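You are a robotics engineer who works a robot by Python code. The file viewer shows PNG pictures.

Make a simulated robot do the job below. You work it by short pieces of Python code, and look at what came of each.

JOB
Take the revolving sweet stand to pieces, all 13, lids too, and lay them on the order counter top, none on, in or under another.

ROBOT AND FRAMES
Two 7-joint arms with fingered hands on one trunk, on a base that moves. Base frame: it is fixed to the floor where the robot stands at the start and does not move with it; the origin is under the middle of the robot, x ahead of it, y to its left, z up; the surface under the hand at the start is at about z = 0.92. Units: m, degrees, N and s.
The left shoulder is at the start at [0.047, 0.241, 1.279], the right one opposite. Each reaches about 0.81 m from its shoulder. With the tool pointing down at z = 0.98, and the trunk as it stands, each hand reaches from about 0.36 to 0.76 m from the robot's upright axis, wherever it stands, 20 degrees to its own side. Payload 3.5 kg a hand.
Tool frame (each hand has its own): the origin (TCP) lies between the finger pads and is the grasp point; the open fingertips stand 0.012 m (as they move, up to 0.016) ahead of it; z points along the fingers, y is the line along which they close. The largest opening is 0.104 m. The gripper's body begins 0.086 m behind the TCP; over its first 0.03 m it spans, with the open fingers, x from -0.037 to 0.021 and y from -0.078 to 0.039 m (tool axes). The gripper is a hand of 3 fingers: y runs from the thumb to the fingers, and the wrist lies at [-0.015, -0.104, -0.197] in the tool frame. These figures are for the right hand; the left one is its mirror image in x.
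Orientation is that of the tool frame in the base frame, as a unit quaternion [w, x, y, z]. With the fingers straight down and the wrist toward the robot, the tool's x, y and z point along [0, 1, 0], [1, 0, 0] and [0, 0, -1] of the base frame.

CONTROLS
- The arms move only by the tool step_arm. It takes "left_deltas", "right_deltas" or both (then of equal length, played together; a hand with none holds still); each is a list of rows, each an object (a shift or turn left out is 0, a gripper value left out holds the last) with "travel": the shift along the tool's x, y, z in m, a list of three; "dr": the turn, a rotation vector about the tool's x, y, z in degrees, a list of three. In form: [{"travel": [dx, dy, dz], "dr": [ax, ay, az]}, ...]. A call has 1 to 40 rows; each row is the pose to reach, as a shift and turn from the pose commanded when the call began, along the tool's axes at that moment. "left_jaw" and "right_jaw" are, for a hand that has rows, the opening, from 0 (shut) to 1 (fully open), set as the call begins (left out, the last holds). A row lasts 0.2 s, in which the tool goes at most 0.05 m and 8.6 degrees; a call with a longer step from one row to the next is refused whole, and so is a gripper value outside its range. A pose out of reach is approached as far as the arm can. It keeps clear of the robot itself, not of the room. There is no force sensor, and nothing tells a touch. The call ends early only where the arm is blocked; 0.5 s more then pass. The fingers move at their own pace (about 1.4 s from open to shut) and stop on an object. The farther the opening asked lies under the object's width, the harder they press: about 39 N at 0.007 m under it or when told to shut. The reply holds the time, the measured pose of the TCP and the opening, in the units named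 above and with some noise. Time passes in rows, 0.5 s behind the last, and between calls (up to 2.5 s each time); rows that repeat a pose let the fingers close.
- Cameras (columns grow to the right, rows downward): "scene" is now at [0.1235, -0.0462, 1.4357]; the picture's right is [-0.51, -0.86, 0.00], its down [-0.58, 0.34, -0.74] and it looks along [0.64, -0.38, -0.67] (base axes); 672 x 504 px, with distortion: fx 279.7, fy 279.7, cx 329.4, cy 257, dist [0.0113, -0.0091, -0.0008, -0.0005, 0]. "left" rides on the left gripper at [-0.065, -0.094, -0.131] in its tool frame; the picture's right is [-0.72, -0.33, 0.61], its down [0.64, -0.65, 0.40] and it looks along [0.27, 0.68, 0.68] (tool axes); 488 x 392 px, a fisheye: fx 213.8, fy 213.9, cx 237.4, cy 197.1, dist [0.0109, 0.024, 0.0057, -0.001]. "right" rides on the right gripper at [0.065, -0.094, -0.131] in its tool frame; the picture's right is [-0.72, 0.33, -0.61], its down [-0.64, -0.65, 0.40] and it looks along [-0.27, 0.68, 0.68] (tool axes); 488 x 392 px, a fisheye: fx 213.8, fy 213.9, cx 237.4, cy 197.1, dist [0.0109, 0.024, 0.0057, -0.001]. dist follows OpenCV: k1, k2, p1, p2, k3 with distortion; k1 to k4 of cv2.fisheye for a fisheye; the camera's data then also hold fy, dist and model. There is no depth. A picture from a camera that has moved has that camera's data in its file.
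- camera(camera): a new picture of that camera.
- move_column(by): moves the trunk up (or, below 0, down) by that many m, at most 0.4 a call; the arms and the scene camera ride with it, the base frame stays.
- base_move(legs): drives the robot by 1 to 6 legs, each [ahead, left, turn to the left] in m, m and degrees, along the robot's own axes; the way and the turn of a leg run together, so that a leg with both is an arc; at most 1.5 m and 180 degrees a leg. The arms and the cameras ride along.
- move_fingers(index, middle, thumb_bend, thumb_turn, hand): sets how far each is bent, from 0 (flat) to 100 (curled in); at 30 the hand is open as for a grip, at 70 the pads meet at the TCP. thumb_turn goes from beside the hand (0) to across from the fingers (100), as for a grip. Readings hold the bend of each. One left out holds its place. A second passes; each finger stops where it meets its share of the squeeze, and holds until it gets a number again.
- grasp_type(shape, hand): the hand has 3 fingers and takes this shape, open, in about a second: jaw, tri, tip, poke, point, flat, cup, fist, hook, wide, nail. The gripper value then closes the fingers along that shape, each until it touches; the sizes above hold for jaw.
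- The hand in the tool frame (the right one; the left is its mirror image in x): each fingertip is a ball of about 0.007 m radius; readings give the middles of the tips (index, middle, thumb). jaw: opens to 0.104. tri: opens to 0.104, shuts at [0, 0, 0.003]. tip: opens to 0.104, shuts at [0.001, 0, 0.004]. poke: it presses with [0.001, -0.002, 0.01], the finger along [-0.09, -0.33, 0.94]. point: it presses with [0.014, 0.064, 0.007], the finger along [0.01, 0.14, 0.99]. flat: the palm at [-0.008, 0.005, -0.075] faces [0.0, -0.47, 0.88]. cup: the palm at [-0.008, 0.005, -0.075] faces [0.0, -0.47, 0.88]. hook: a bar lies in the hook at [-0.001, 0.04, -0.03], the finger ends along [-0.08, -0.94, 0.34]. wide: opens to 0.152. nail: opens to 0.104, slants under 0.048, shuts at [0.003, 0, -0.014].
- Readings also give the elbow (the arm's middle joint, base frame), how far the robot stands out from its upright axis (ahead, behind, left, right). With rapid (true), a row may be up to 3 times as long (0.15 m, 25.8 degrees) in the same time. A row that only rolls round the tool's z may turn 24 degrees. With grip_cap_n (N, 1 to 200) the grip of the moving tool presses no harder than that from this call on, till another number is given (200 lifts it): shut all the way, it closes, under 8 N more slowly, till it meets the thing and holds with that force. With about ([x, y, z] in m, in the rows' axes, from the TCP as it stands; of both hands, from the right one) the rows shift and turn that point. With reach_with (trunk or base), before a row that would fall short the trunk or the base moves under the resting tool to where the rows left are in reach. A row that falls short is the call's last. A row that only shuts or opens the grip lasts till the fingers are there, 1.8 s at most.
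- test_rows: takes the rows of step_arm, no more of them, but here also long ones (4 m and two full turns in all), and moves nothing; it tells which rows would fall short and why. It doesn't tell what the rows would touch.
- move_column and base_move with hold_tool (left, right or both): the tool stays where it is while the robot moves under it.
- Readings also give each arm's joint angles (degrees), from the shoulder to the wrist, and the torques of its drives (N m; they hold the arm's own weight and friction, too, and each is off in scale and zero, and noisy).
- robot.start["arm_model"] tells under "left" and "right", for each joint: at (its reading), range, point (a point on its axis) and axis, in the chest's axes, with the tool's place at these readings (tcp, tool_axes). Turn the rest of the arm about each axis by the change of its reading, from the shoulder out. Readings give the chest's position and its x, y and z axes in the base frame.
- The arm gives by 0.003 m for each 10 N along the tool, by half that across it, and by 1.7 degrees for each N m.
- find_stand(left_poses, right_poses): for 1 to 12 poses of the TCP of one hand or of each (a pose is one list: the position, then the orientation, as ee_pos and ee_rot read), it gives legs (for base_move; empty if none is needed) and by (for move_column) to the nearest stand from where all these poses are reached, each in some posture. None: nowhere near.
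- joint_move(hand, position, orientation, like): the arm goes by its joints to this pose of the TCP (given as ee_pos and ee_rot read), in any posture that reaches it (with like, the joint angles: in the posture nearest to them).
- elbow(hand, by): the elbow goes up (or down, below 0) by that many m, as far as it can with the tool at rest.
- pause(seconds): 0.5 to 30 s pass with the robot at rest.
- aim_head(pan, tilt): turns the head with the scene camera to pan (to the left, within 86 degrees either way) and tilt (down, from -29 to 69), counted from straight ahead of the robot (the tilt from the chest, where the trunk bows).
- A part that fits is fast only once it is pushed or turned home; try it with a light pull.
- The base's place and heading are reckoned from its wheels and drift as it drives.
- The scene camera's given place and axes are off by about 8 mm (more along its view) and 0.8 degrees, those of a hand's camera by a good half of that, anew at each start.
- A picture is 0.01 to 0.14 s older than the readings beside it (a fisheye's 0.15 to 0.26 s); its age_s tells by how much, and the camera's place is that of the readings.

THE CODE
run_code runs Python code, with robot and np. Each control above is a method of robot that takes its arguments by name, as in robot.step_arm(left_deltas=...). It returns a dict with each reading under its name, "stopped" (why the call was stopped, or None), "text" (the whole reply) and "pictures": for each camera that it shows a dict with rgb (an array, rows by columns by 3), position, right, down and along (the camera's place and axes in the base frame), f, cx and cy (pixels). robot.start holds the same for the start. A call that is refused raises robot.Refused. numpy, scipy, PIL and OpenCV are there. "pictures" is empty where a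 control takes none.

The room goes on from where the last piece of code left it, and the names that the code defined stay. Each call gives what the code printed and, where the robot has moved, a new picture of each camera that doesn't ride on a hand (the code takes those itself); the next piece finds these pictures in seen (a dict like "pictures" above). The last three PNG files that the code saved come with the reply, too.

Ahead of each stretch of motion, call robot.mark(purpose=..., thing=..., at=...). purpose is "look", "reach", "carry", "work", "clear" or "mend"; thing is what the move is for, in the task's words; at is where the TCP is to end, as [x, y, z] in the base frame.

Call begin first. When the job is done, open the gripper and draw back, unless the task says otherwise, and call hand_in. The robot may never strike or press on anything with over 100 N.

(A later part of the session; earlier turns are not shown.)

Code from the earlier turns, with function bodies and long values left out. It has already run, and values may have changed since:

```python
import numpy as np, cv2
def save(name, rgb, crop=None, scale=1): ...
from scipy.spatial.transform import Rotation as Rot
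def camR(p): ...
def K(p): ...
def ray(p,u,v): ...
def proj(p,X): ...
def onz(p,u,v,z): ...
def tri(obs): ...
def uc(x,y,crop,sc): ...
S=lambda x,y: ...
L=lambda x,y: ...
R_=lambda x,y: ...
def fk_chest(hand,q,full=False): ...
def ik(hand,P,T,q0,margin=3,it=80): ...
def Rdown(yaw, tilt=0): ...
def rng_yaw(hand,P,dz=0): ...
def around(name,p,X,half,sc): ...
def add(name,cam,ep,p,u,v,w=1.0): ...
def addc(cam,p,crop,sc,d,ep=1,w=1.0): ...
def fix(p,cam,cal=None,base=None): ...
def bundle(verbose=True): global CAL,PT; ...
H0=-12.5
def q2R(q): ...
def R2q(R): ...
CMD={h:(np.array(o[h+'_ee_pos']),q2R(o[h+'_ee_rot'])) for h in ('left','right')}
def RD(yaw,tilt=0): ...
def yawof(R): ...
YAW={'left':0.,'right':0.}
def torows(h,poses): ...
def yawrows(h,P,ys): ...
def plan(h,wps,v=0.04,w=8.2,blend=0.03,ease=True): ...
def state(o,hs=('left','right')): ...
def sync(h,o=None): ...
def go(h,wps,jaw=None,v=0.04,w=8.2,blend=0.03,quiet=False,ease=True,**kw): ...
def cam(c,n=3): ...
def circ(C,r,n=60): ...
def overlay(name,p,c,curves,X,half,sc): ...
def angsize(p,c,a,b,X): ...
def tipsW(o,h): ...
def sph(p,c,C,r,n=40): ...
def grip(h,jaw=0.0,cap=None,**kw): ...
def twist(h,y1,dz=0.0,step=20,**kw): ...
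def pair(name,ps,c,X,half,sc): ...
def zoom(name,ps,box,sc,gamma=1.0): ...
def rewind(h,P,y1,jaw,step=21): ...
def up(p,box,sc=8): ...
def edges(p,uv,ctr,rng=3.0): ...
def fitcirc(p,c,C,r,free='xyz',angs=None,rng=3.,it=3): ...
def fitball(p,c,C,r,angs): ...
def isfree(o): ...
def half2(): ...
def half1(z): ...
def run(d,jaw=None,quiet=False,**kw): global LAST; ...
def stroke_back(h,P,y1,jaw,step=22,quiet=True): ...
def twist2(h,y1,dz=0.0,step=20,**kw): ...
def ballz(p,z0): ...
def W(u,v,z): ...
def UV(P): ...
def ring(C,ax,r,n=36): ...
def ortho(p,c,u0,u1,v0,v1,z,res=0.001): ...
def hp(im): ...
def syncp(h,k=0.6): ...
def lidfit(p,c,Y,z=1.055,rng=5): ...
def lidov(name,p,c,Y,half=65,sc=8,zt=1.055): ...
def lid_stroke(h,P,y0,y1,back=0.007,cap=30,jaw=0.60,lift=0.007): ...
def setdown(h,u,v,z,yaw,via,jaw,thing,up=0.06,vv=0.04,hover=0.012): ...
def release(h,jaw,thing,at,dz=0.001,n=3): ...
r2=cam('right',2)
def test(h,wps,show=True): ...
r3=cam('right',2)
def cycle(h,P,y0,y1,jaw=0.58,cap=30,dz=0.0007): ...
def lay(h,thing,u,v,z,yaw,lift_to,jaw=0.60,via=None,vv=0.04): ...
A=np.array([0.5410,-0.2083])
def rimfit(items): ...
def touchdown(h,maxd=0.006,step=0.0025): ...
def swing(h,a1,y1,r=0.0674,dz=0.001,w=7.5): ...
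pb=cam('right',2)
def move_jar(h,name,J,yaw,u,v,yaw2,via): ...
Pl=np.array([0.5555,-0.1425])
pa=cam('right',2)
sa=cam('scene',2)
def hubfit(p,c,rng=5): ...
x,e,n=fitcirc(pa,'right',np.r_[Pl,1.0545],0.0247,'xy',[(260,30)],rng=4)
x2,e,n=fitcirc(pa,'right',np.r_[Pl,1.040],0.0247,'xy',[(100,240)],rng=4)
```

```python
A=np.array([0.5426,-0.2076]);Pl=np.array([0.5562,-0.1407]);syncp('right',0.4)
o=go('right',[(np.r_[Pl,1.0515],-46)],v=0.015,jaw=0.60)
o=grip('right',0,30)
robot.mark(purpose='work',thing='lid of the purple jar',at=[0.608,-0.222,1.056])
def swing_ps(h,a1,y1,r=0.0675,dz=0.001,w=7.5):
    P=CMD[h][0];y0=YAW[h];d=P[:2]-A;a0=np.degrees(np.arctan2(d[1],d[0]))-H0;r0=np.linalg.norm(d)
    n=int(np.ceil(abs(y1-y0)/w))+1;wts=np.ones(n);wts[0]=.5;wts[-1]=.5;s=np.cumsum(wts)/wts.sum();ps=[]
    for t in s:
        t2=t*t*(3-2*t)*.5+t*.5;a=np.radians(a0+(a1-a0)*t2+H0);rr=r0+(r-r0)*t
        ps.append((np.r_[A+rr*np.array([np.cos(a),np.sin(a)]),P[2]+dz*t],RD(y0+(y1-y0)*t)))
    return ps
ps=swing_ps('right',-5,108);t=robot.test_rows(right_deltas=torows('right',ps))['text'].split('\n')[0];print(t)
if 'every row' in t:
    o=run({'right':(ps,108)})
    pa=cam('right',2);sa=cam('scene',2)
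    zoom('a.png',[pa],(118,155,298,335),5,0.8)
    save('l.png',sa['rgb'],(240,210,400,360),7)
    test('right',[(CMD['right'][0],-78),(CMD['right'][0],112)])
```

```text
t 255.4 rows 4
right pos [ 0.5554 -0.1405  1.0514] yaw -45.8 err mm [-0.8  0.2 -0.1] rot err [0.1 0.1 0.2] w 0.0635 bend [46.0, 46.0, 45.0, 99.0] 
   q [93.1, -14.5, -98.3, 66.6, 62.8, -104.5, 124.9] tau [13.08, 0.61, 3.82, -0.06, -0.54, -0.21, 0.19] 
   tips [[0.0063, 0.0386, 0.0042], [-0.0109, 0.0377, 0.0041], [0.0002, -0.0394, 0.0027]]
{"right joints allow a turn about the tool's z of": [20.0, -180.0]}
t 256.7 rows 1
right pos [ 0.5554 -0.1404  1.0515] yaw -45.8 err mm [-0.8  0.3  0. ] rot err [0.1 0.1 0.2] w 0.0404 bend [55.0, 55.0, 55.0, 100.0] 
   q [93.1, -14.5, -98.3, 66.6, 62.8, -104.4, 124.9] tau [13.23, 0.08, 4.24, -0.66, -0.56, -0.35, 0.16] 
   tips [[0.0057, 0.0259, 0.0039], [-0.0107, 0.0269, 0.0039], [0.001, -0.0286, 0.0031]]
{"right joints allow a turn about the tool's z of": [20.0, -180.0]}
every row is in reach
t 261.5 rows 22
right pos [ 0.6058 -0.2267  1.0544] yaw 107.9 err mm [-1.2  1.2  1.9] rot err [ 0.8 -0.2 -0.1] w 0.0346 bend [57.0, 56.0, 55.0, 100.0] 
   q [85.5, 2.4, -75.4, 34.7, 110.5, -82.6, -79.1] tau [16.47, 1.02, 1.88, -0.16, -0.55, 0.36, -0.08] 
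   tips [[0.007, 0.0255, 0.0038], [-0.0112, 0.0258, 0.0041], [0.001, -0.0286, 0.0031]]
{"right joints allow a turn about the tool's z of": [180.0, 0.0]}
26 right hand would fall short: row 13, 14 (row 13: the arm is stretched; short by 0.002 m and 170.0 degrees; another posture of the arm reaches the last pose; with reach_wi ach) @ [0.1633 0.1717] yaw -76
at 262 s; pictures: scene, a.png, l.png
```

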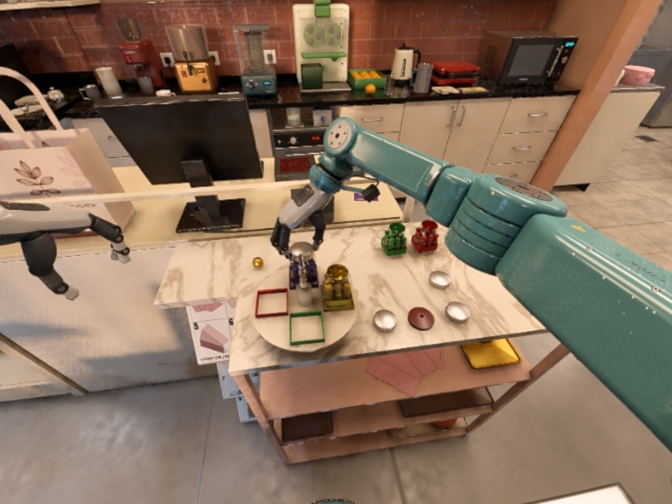

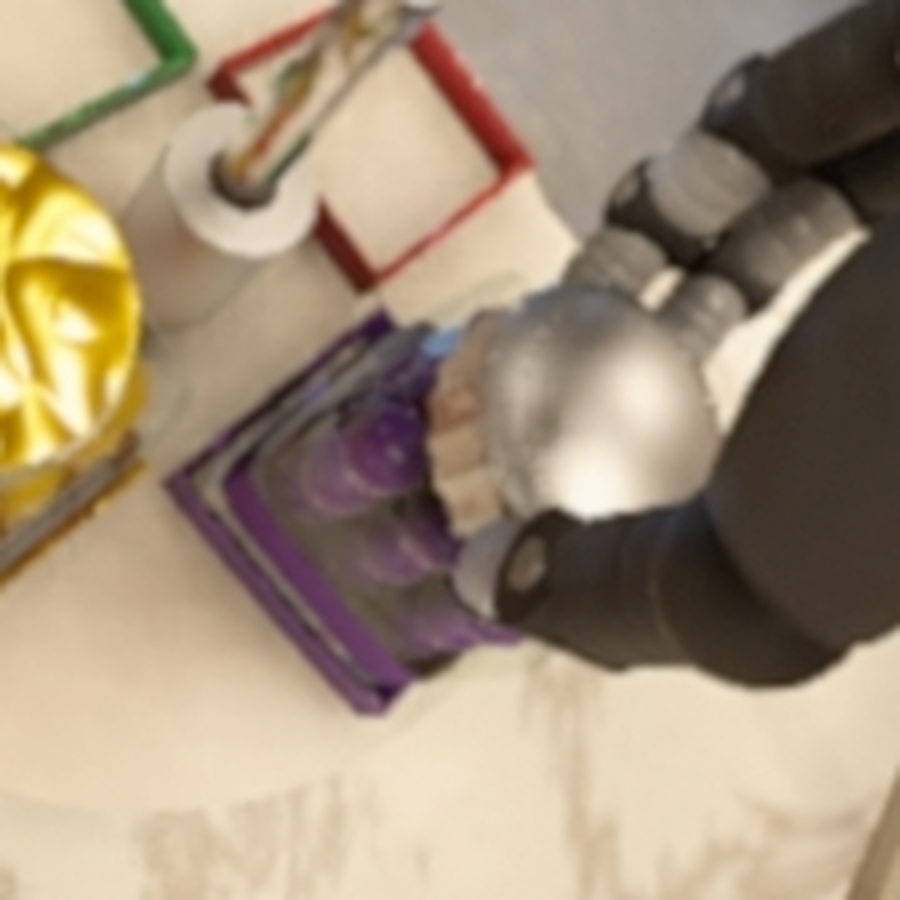

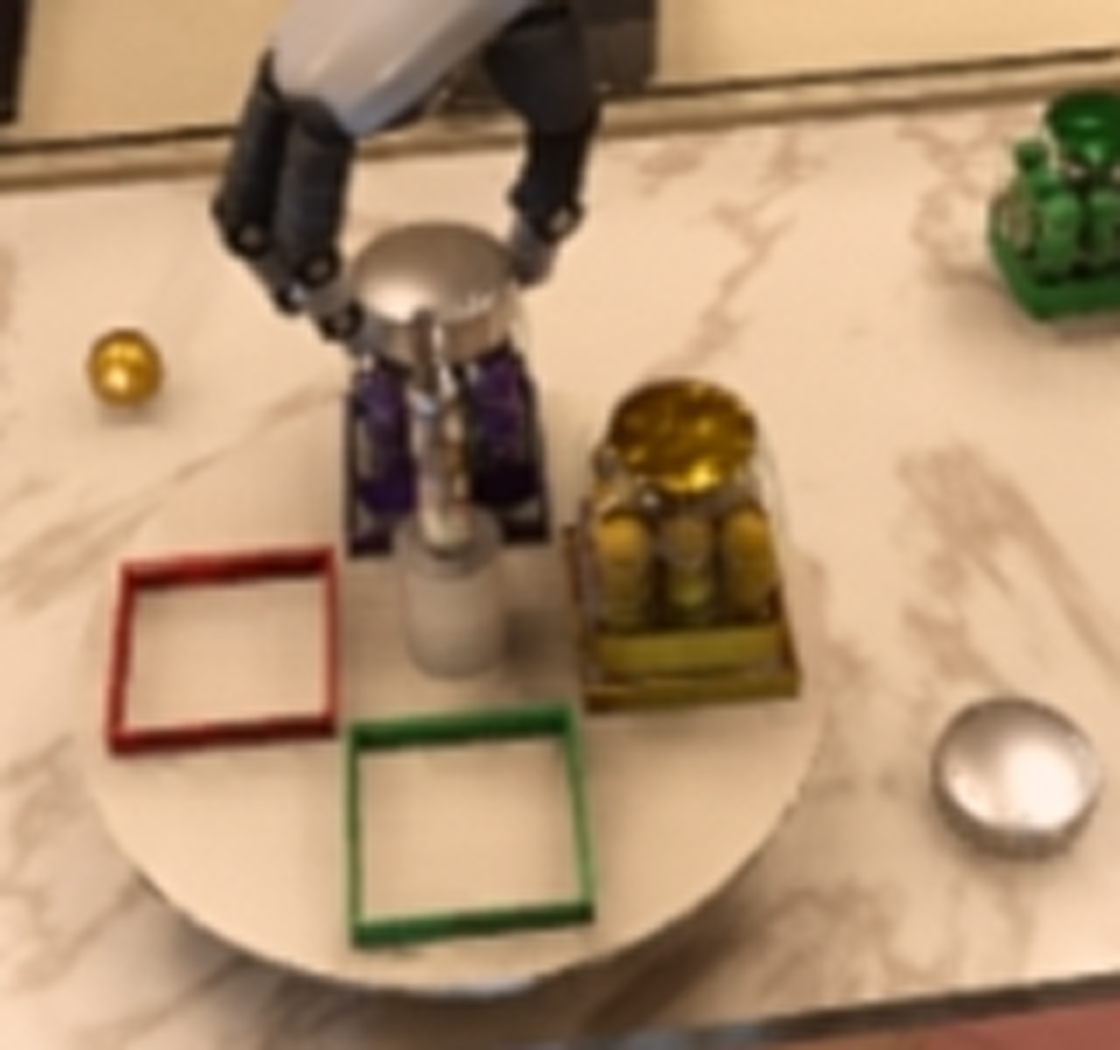

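```python
Pb=CMD['right'][0][:2].copy()+[-.0005,.0005]
ok=test('right',[(np.r_[Pb,1.052],-70)])
o=cycle('right',np.r_[Pb,1.0525],-68,106) if ok else None
if o: o=cycle('right',np.r_[Pb,1.054],-68,100)
if o:
    pa=cam('right',2);sa=cam('scene',3)
    o=go('right',[(CMD['right'][0]+[0,0,.008],YAW['right'])],v=0.005)
    pb=cam('right',2);sb=cam('scene',3)
    zoom('a.png',[pa,pb],(138,175,298,335),5,0.8)
    zoom('l.png',[sa,sb],(260,215,350,310),8,0.8)
```

```text
12 every row is in reach 
t 269.4 rows 11
right pos [ 0.6062 -0.2284  1.0539] yaw 106.1 err mm [-0.3 -1.   0.7] rot err [ 0.8 -0.1  0.1] w 0.0348 bend [56.0, 58.0, 55.0, 100.0] 
   q [85.6, 3.8, -76.5, 37.5, 111.2, -81.0, -76.4] tau [15.6, 0.21, 1.74, 0.9, 0.0, -0.21, 0.15] 
   tips [[0.0058, 0.026, 0.0033], [-0.0117, 0.0231, 0.0028], [-0.0004, -0.0301, 0.0034]]
{"right joints allow a turn about the tool's z of": [180.0, 0.0]}
t 277.3 rows 11
right pos [ 0.6058 -0.2291  1.057 ] yaw 100.2 err mm [-0.7 -1.7  2.3] rot err [ 0.1 -0.2  0.2] w 0.0372 bend [55.0, 54.0, 55.0, 100.0] 
   q [85.2, 7.4, -78.3, 44.7, 110.6, -75.6, -68.1] tau [16.11, -0.12, 3.33, 0.31, 0.07, 0.41, 0.0] 
   tips [[0.0066, 0.0259, 0.0042], [-0.0113, 0.028, 0.0044], [0.0002, -0.0299, 0.003]]
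{"right joints allow a turn about the tool's z of": [180.0, -10.0]}
t 278.1 rows 3
right pos [ 0.6074 -0.2269  1.063 ] yaw 100.0 err mm [0.9 0.5 0.3] rot err [-0.2 -0.1 -0. ] w 0.0367 bend [55.0, 54.0, 58.0, 100.0] 
   q [85.8, 7.5, -78.1, 45.1, 110.3, -76.0, -67.1] tau [16.91, -0.51, 4.04, 1.03, 0.61, 0.4, 0.16] 
   tips [[0.0066, 0.0259, 0.0042], [-0.0113, 0.028, 0.0044], [-0.0006, -0.0288, 0.0032]]
{"right joints allow a turn about the tool's z of": [180.0, -10.0]}
at 278 s; pictures: scene, a.png, l.png
```

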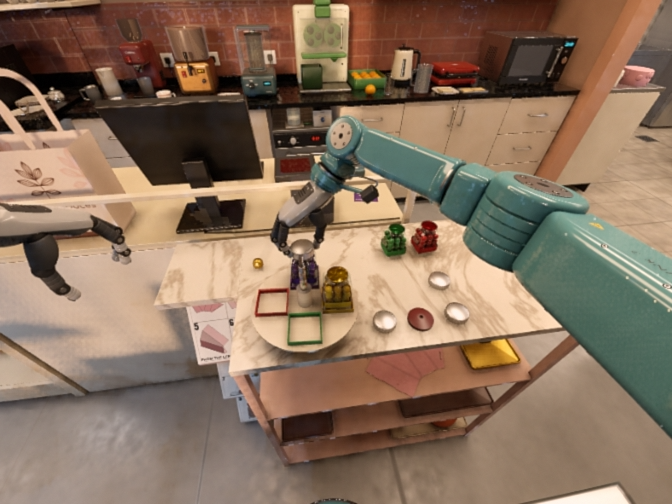

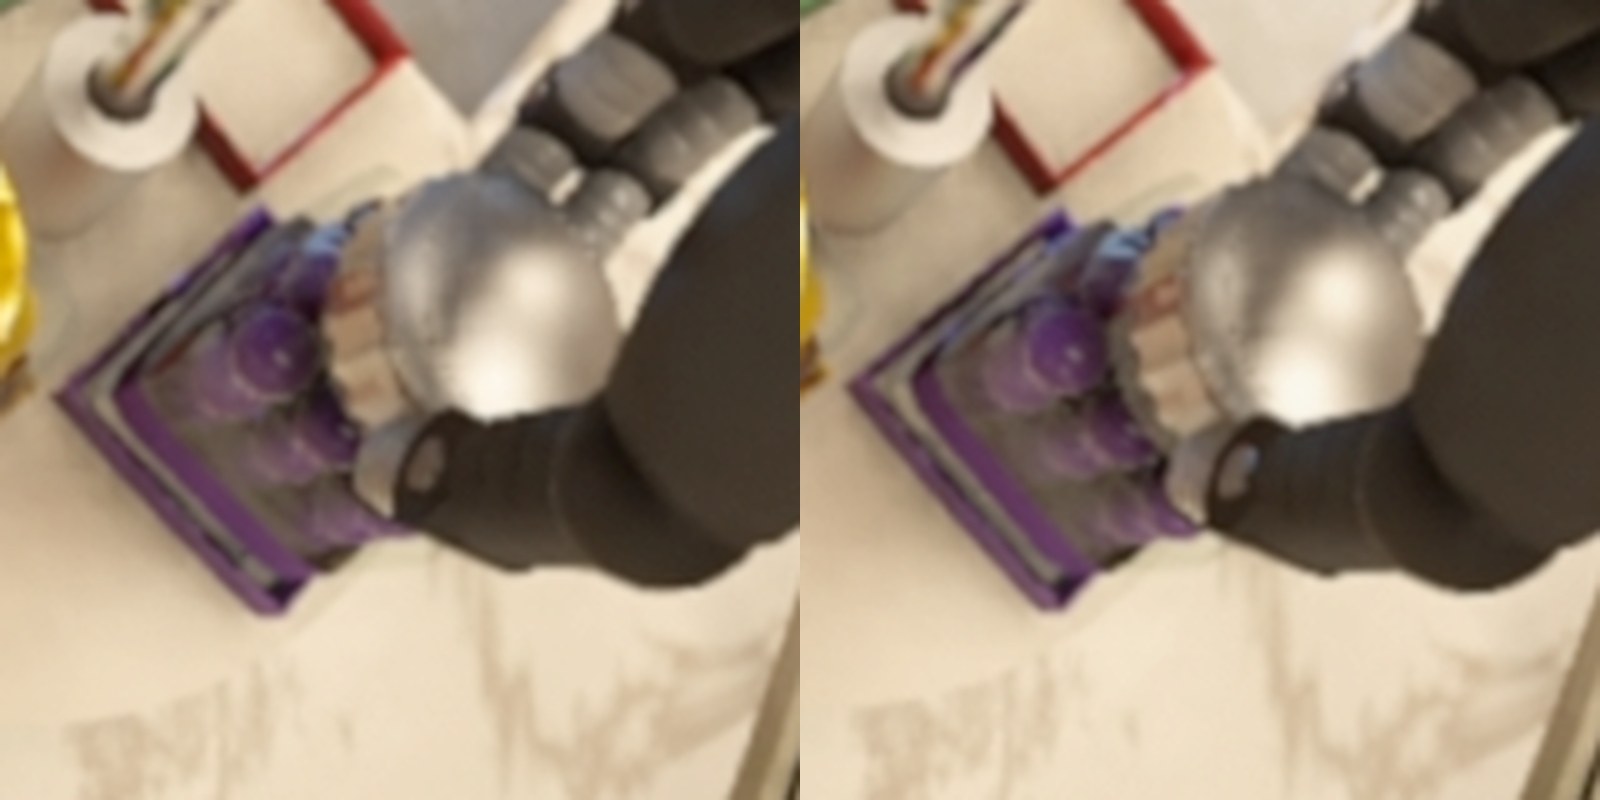

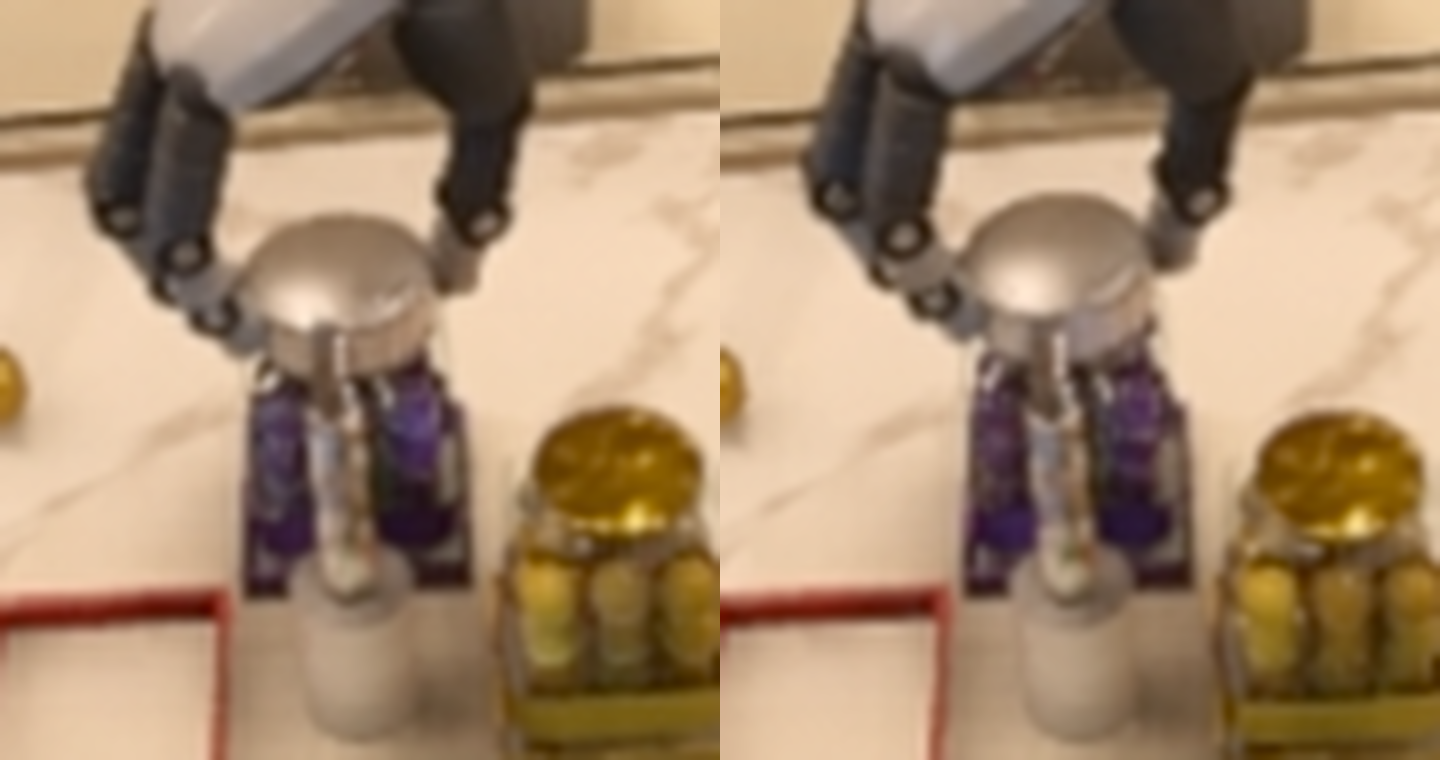

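```python
robot.mark(purpose='carry',thing='lid of the purple jar',at=[float(x) for x in W(0.405,0.155,0.933)])
o=go('right',[(CMD['right'][0]+[0,0,.018],YAW['right']-3)],v=0.012)
pb=cam('right',2);sb=cam('scene',3)
zoom('a.png',[pb],(138,175,298,335),5,0.8)
zoom('l.png',[sb],(260,205,370,320),8,0.8)
```

```text
t 279.0 rows 3
right pos [ 0.6064 -0.2284  1.0813] yaw 97.0 err mm [-0.1 -1.   0.6] rot err [-0.2 -0.1 -0. ] w 0.0367 bend [55.0, 54.0, 58.0, 100.0] 
   q [87.2, 9.4, -77.7, 49.3, 109.5, -74.9, -61.4] tau [16.32, 0.48, 4.12, 0.97, 0.57, 0.27, 0.13] 
   tips [[0.0066, 0.0259, 0.0042], [-0.0113, 0.028, 0.0044], [-0.0025, -0.0277, 0.0029]]
{"right joints allow a turn about the tool's z of": [170.0, -10.0]}
at 279 s; pictures: scene, a.png, l.png
```

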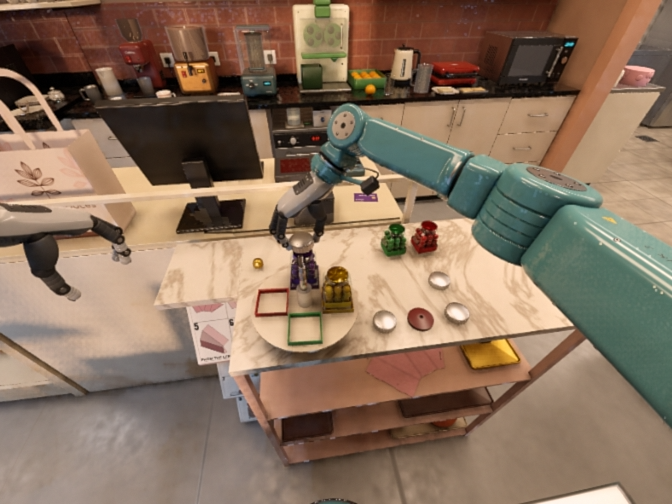

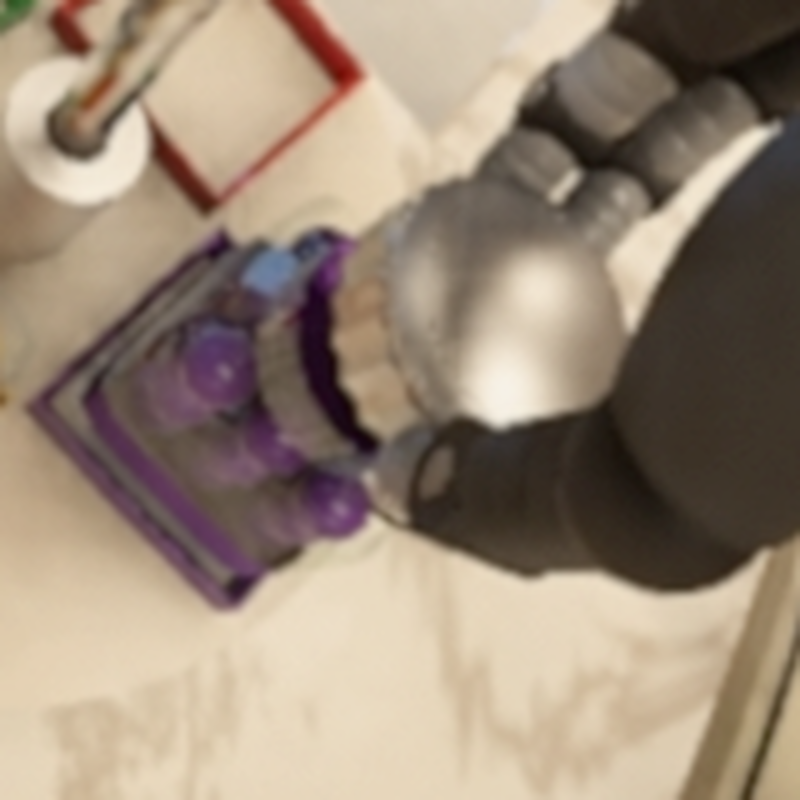

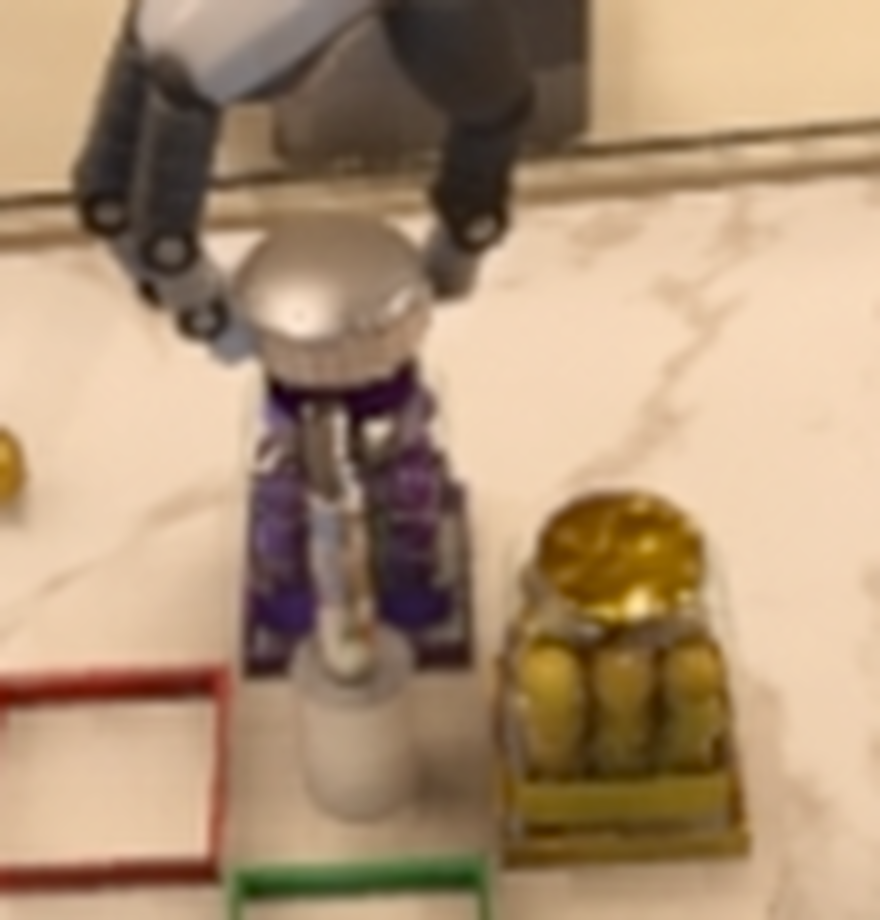

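```python
o=lay('right','lid of the purple jar',0.405,0.155,0.9325,5,1.10,via=[(W(0.28,0.185,1.115),50)])
Yj=np.array([0.5225,-0.2722])
release('right',0.60,'lid of the purple jar',W(0.405,0.155,1.0))
robot.mark(purpose='reach',thing='yellow jar',at=[float(Yj[0]),float(Yj[1]),1.05])
o=go('right',[(W(0.405,0.155,1.0),5),(W(0.33,0.125,1.09),2),(np.r_[Yj,1.10],0),(np.r_[Yj,1.075],0)],v=0.045)
pb=cam('right',2);sb=cam('scene',3)
x,e,n=fitcirc(pb,'right',np.r_[Yj,1.053],0.020,'xy',[(280,70)],rng=5);print(x,e,n)
overlay('a.png',pb,'right',[circ(x[:3],x[3]),circ(np.r_[x[:2],1.041],x[3])],np.r_[Yj,1.04],65,7)
save('l.png',sb['rgb'],(240,210,500,360),5)
```

```text
t 283.4 rows 3
right pos [ 0.5381 -0.4609  0.9329] yaw 5.0 err mm [-0.3 -0.7  0.4] rot err [0.2 0.1 0. ] w 0.0368 bend [55.0, 55.0, 57.0, 100.0] 
   q [79.0, 51.2, -100.3, 98.7, 41.5, -48.0, 64.6] tau [11.84, 1.68, 5.5, 0.4, -0.36, 0.33, 0.18] 
   tips [[0.0047, 0.0263, 0.004], [-0.0123, 0.027, 0.003], [-0.001, -0.0293, 0.0031]]
{"right joints allow a turn about the tool's z of": [140.0, -20.0]}
t 287.5 rows 9
right pos [ 0.5229 -0.2728  1.0761] yaw -0.0 err mm [ 0.4 -0.6  1.1] rot err [ 0.  0. -0.] w 0.0616 bend [46.0, 46.0, 48.0, 100.0] 
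   q [94.1, 28.7, -94.2, 113.9, 51.4, -84.0, 88.5] tau [12.93, 0.61, 5.5, 0.47, -0.62, 0.11, 0.13] 
   tips [[0.0062, 0.0382, 0.0042], [-0.0119, 0.0393, 0.0038], [0.0002, -0.0392, 0.0033]]
{"right joints allow a turn about the tool's z of": [110.0, -210.0]}
[ 0.51764976 -0.27110866  1.053       0.02      ] 0.5169359179961128 33
a.png crop (145, 184) scale 7
at 287 s; pictures: scene, a.png, l.png
```

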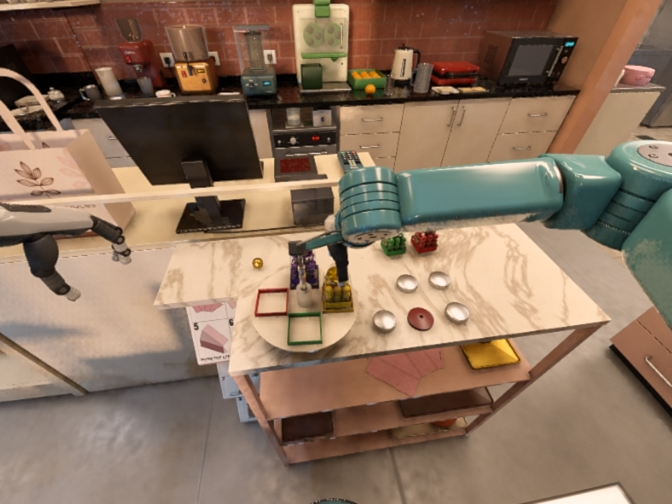

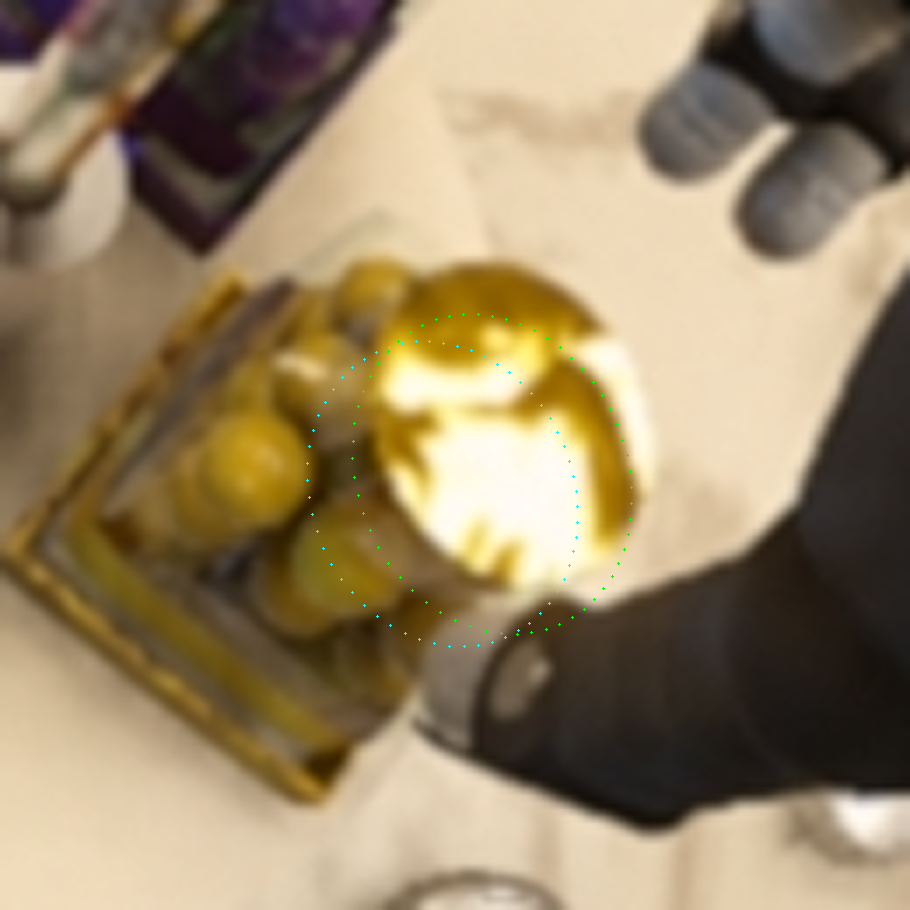

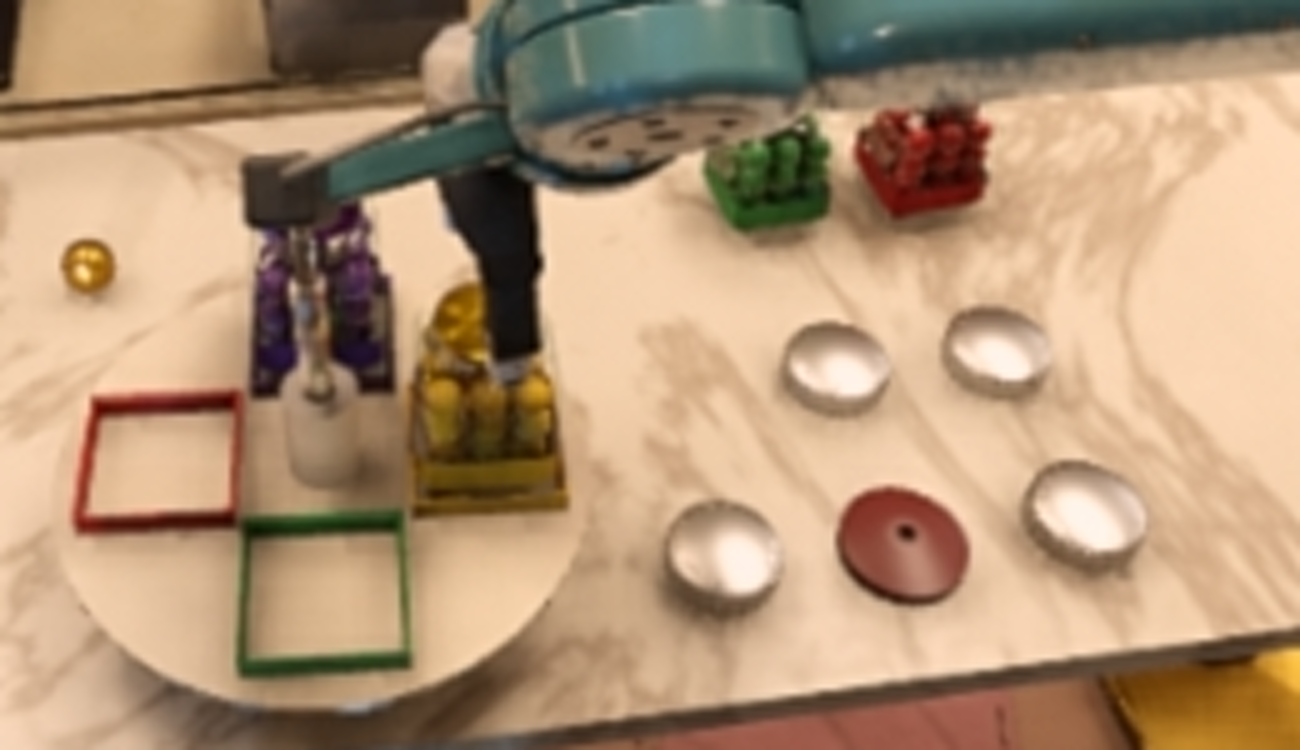

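```python
Yj=onz(fix(pb,'right'),*uc(513,430,(145,184),7),1.053)[:2];print(Yj)
o=move_jar('right','yellow jar',Yj,0,0.325,0.28,0,[(W(0.28,0.16,1.085),0)])
pa=cam('right',2);sa=cam('scene',2)
zoom('a.png',[pa],(60,100,360,392),3,0.8)
```

```text
[ 0.52345482 -0.2715926 ]
t 289.8 rows 1
right pos [ 0.5239 -0.2719  1.05  ] yaw 0.2 err mm [ 0.4 -0.3 -0.5] rot err [-0.  -0.2  0.2] w 0.037 bend [57.0, 57.0, 54.0, 100.0] 
   q [91.2, 28.3, -95.8, 113.0, 47.8, -82.5, 89.4] tau [12.89, 0.49, 5.52, 0.23, -0.55, 0.11, 0.11] 
   tips [[0.0061, 0.0241, 0.004], [-0.0111, 0.0242, 0.0032], [-0.0002, -0.0269, 0.0026]]
{"right joints allow a turn about the tool's z of": [110.0, -210.0]}
t 294.1 rows 3
right pos [ 0.6777 -0.4105  0.9998] yaw 0.2 err mm [-0.  -1.3  2.5] rot err [ 0.1 -0.2  0.2] w 0.0324 bend [57.0, 58.0, 55.0, 100.0] 
   q [85.7, 24.5, -94.5, 63.8, 57.8, -53.0, 51.9] tau [14.61, 1.0, 3.89, -0.42, -0.23, 0.1, 0.12] 
   tips [[0.0061, 0.0241, 0.004], [-0.0112, 0.0231, 0.0034], [-0.0002, -0.0269, 0.0026]]
{"right joints allow a turn about the tool's z of": [60.0, -50.0]}
at 294 s; pictures: scene, a.png
```

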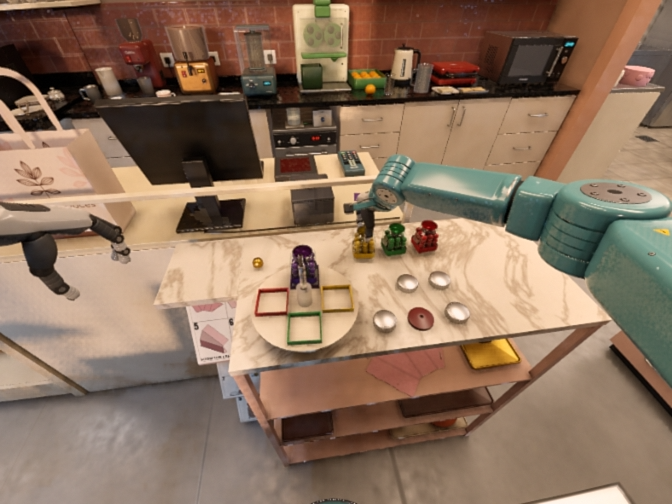

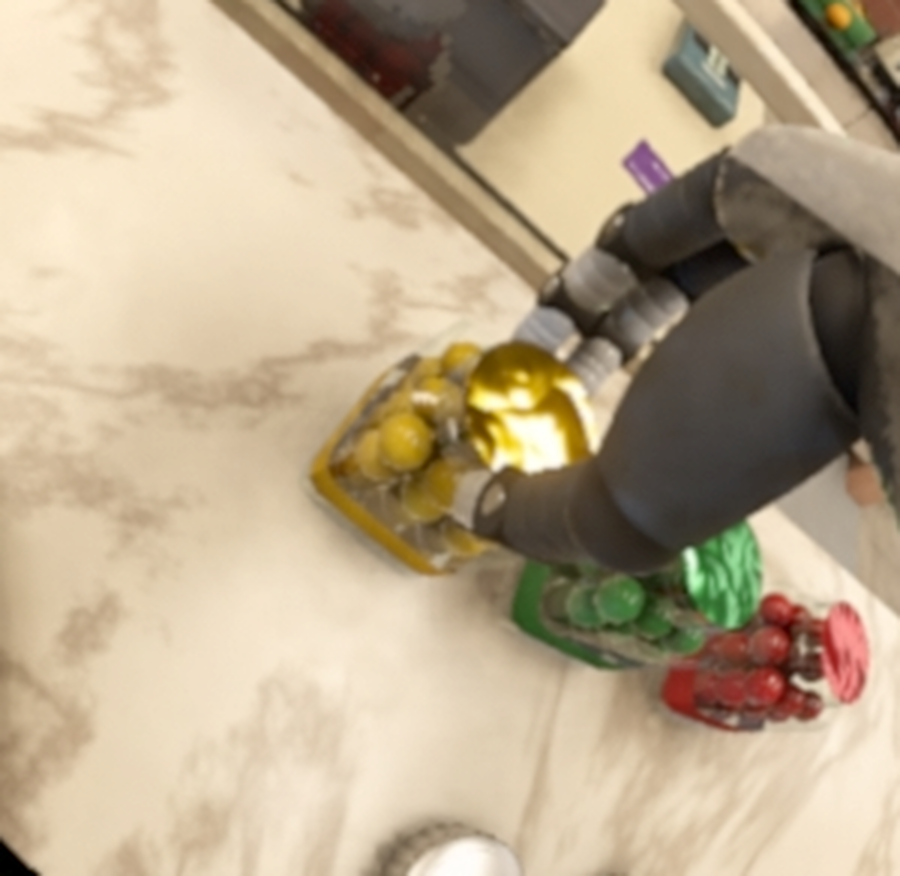

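```python
release('right',0.60,'yellow jar',W(0.325,0.28,1.06),dz=0.002)
Pj=np.array([0.6062,-0.2278])
robot.mark(purpose='reach',thing='purple jar',at=[float(Pj[0]),float(Pj[1]),1.05])
o=go('right',[(W(0.325,0.278,1.05),2),(W(0.25,0.225,1.105),12),(np.r_[Pj,1.10],20),(np.r_[Pj,1.075],20)],v=0.045,blend=0.02)
pb=cam('right',2);sb=cam('scene',3)
x,e,n=fitcirc(pb,'right',np.r_[Pj,1.053],0.020,'xy',[(280,70)],rng=4);print(x,e,n)
overlay('a.png',pb,'right',[circ(x[:3],x[3]),circ(np.r_[x[:2],1.041],x[3])],np.r_[Pj,1.04],65,7)
test('right',[(W(0.24,0.285,1.07),15),(W(0.24,0.285,0.995),15)])
```

```text
t 297.2 rows 8
right pos [ 0.6059 -0.231   1.0747] yaw 20.2 err mm [-0.3 -3.2 -0.3] rot err [-0.2  0.1  0.2] w 0.0627 bend [46.0, 47.0, 46.0, 100.0] 
   q [92.9, 19.1, -92.6, 89.5, 58.3, -65.1, 58.0] tau [15.2, 0.2, 5.61, 0.27, -0.24, 0.45, 0.15] 
   tips [[0.0057, 0.0382, 0.0036], [-0.0107, 0.0379, 0.0035], [-0.0008, -0.0404, 0.003]]
{"right joints allow a turn about the tool's z of": [100.0, -90.0]}
[ 0.60332809 -0.22693113  1.053       0.02      ] 0.09801965551603509 38
a.png crop (145, 181) scale 7
3 every row is in reach
at 297 s; pictures: scene, a.png
```

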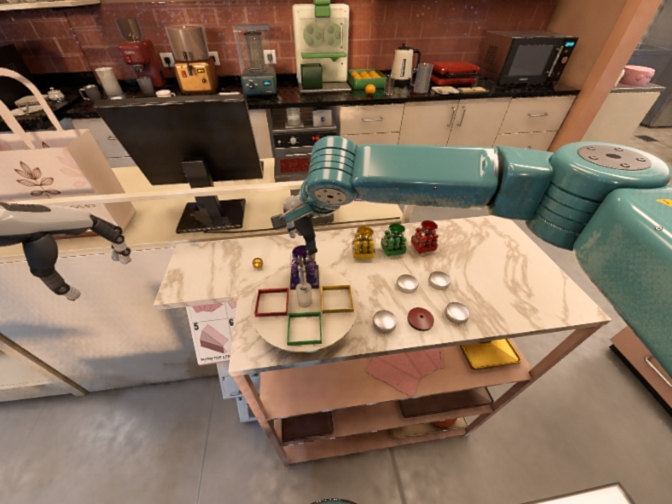

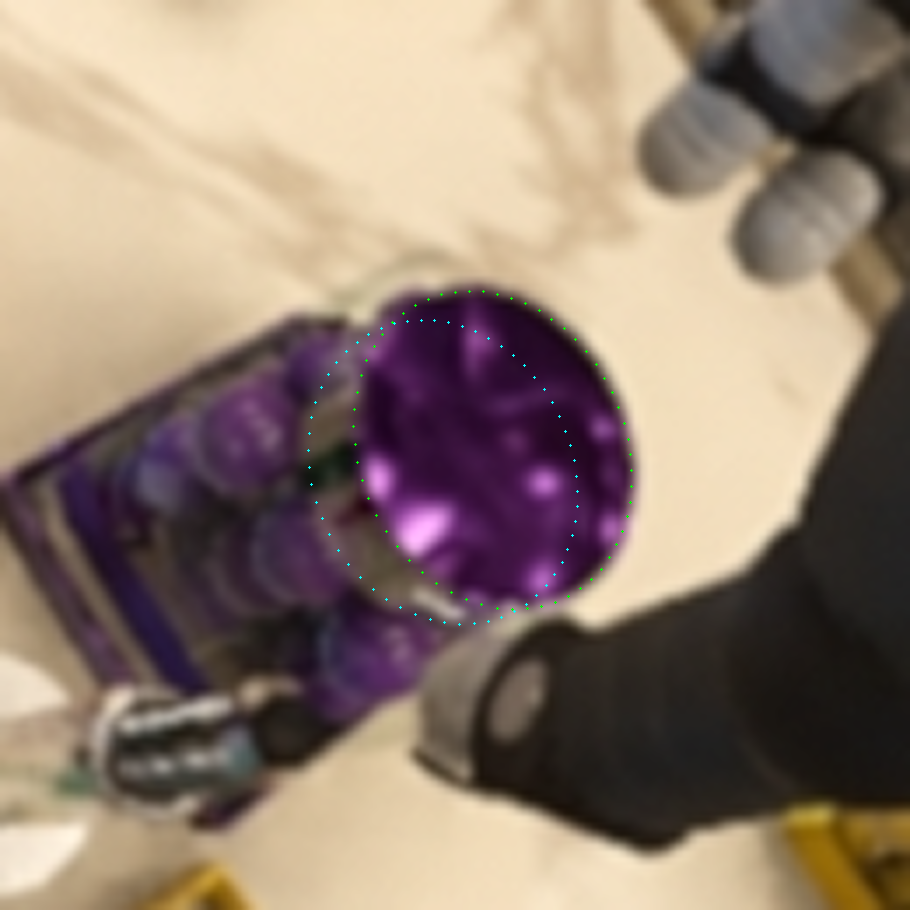

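```python
o=move_jar('right','purple jar',np.array([0.6042,-0.2272]),20,0.24,0.285,18,[])
pa=cam('right',2);sa=cam('scene',2)
zoom('a.png',[pa],(60,100,360,392),3,0.8)
pl=cam('left',4);save('l.png',pl['rgb'],None,3)
```

```text
t 299.7 rows 1
right pos [ 0.6037 -0.2277  1.051 ] yaw 20.2 err mm [-0.5 -0.5  0.5] rot err [-0.2 -0.1  0.2] w 0.0357 bend [56.0, 56.0, 56.0, 100.0] 
   q [91.3, 18.7, -94.7, 89.5, 55.8, -63.0, 60.0] tau [14.98, 0.36, 5.93, 0.0, -0.21, 0.33, 0.05] 
   tips [[0.0062, 0.0258, 0.0039], [-0.0106, 0.0247, 0.0046], [-0.0004, -0.0246, 0.0034]]
{"right joints allow a turn about the tool's z of": [100.0, -90.0]}
t 303.5 rows 3
right pos [ 0.7016 -0.3272  1.0019] yaw 18.0 err mm [0.6 0.1 3.6] rot err [-0.1 -0.1  0. ] w 0.0336 bend [57.0, 57.0, 56.0, 100.0] 
   q [84.1, 13.3, -90.5, 52.2, 67.0, -48.1, 28.8] tau [14.99, -0.18, 3.65, 0.56, -0.11, 0.66, 0.18] 
   tips [[0.0056, 0.0251, 0.0039], [-0.0104, 0.0244, 0.0039], [-0.0002, -0.026, 0.0026]]
{"right joints allow a turn about the tool's z of": [50.0, -30.0]}
at 304 s; pictures: scene, a.png, l.png
```

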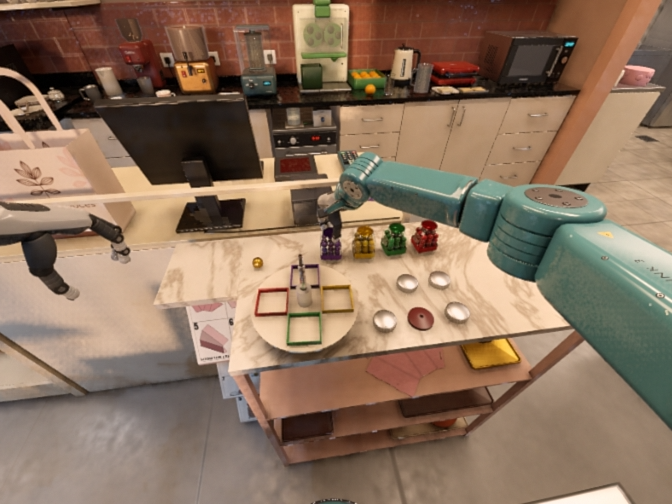

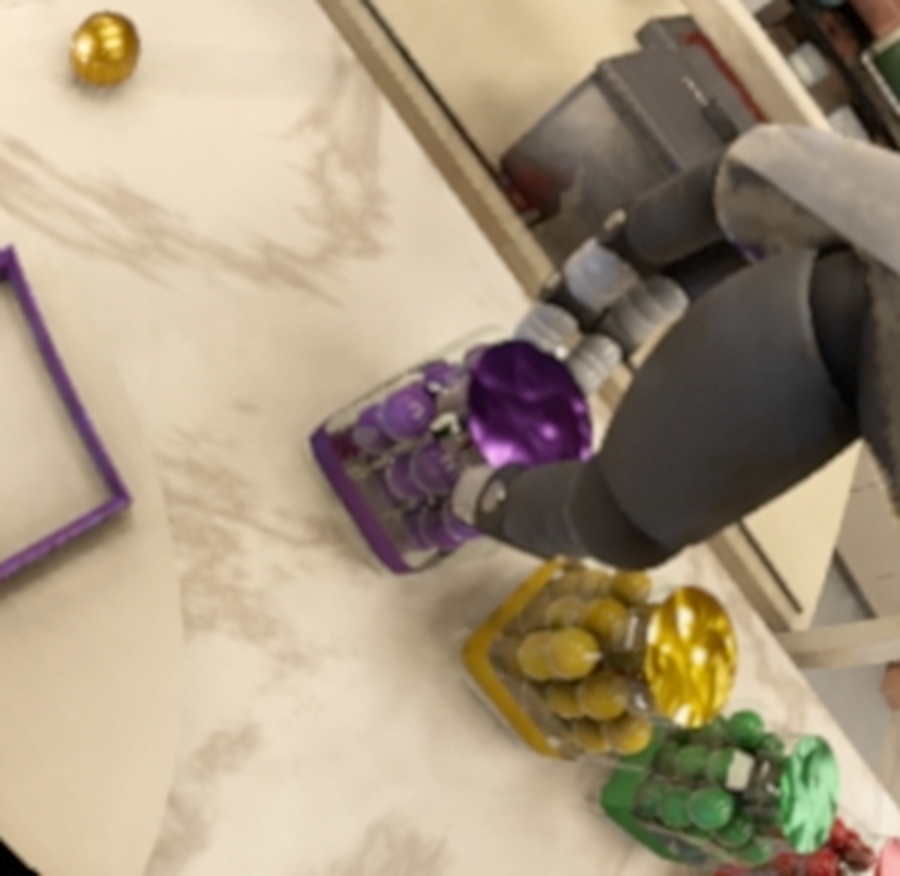

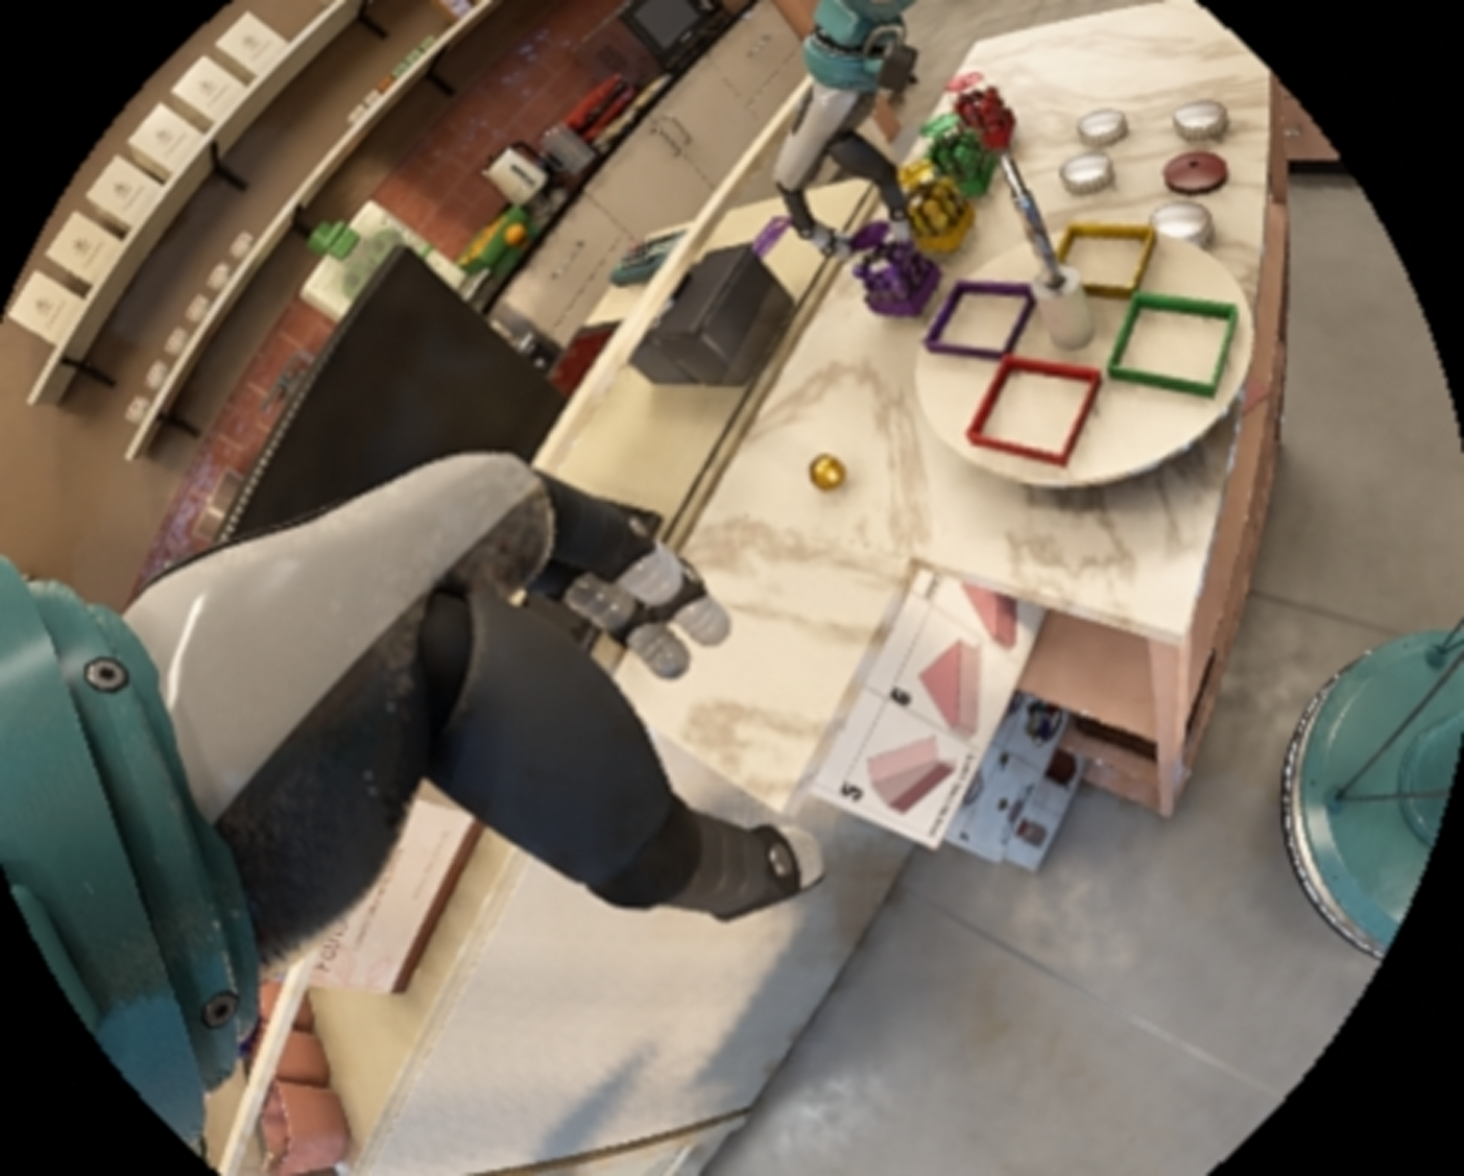

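```python
def RT(yaw,th): return RD(yaw)@Rot.from_euler('y',th,degrees=True).as_matrix()
def fdir(yaw): a=np.radians(yaw+90+H0);return np.array([np.cos(a),np.sin(a),0])
for yw,yw2 in [(-30,-50),(-45,-60),(-60,-75),(-20,-30)]:
    Rg=RT(yw,40);Pg=np.r_[A,1.007]
    wps=[(W(0.245,0.28,1.07),18),(W(0.28,0.10,1.11),RT(yw/2,22)),(Pg-0.06*fdir(yw)+[0,0,.06],Rg),(Pg,Rg),(Pg+[0,0,.175],Rg),(W(0.66,0.16,1.12),RT(yw2,40)),(W(0.675,0.17,0.96),RT(yw2,40))]
    print(yw,end=' ');test('right',wps)
```

```text
-30 17 every row is in reach 
-45 18 every row is in reach 
-60 19 right hand would fall short: row 7 (row 7: joint 6, 7 at its end (1 is at the shoulder); short by 0.011 m and 3.0 degrees; another posture of the arm reaches the last pos ach) @ [0.1874 0.0525] yaw -60
-20 17 every row is in reach
at 304 s; pictures: scene
```

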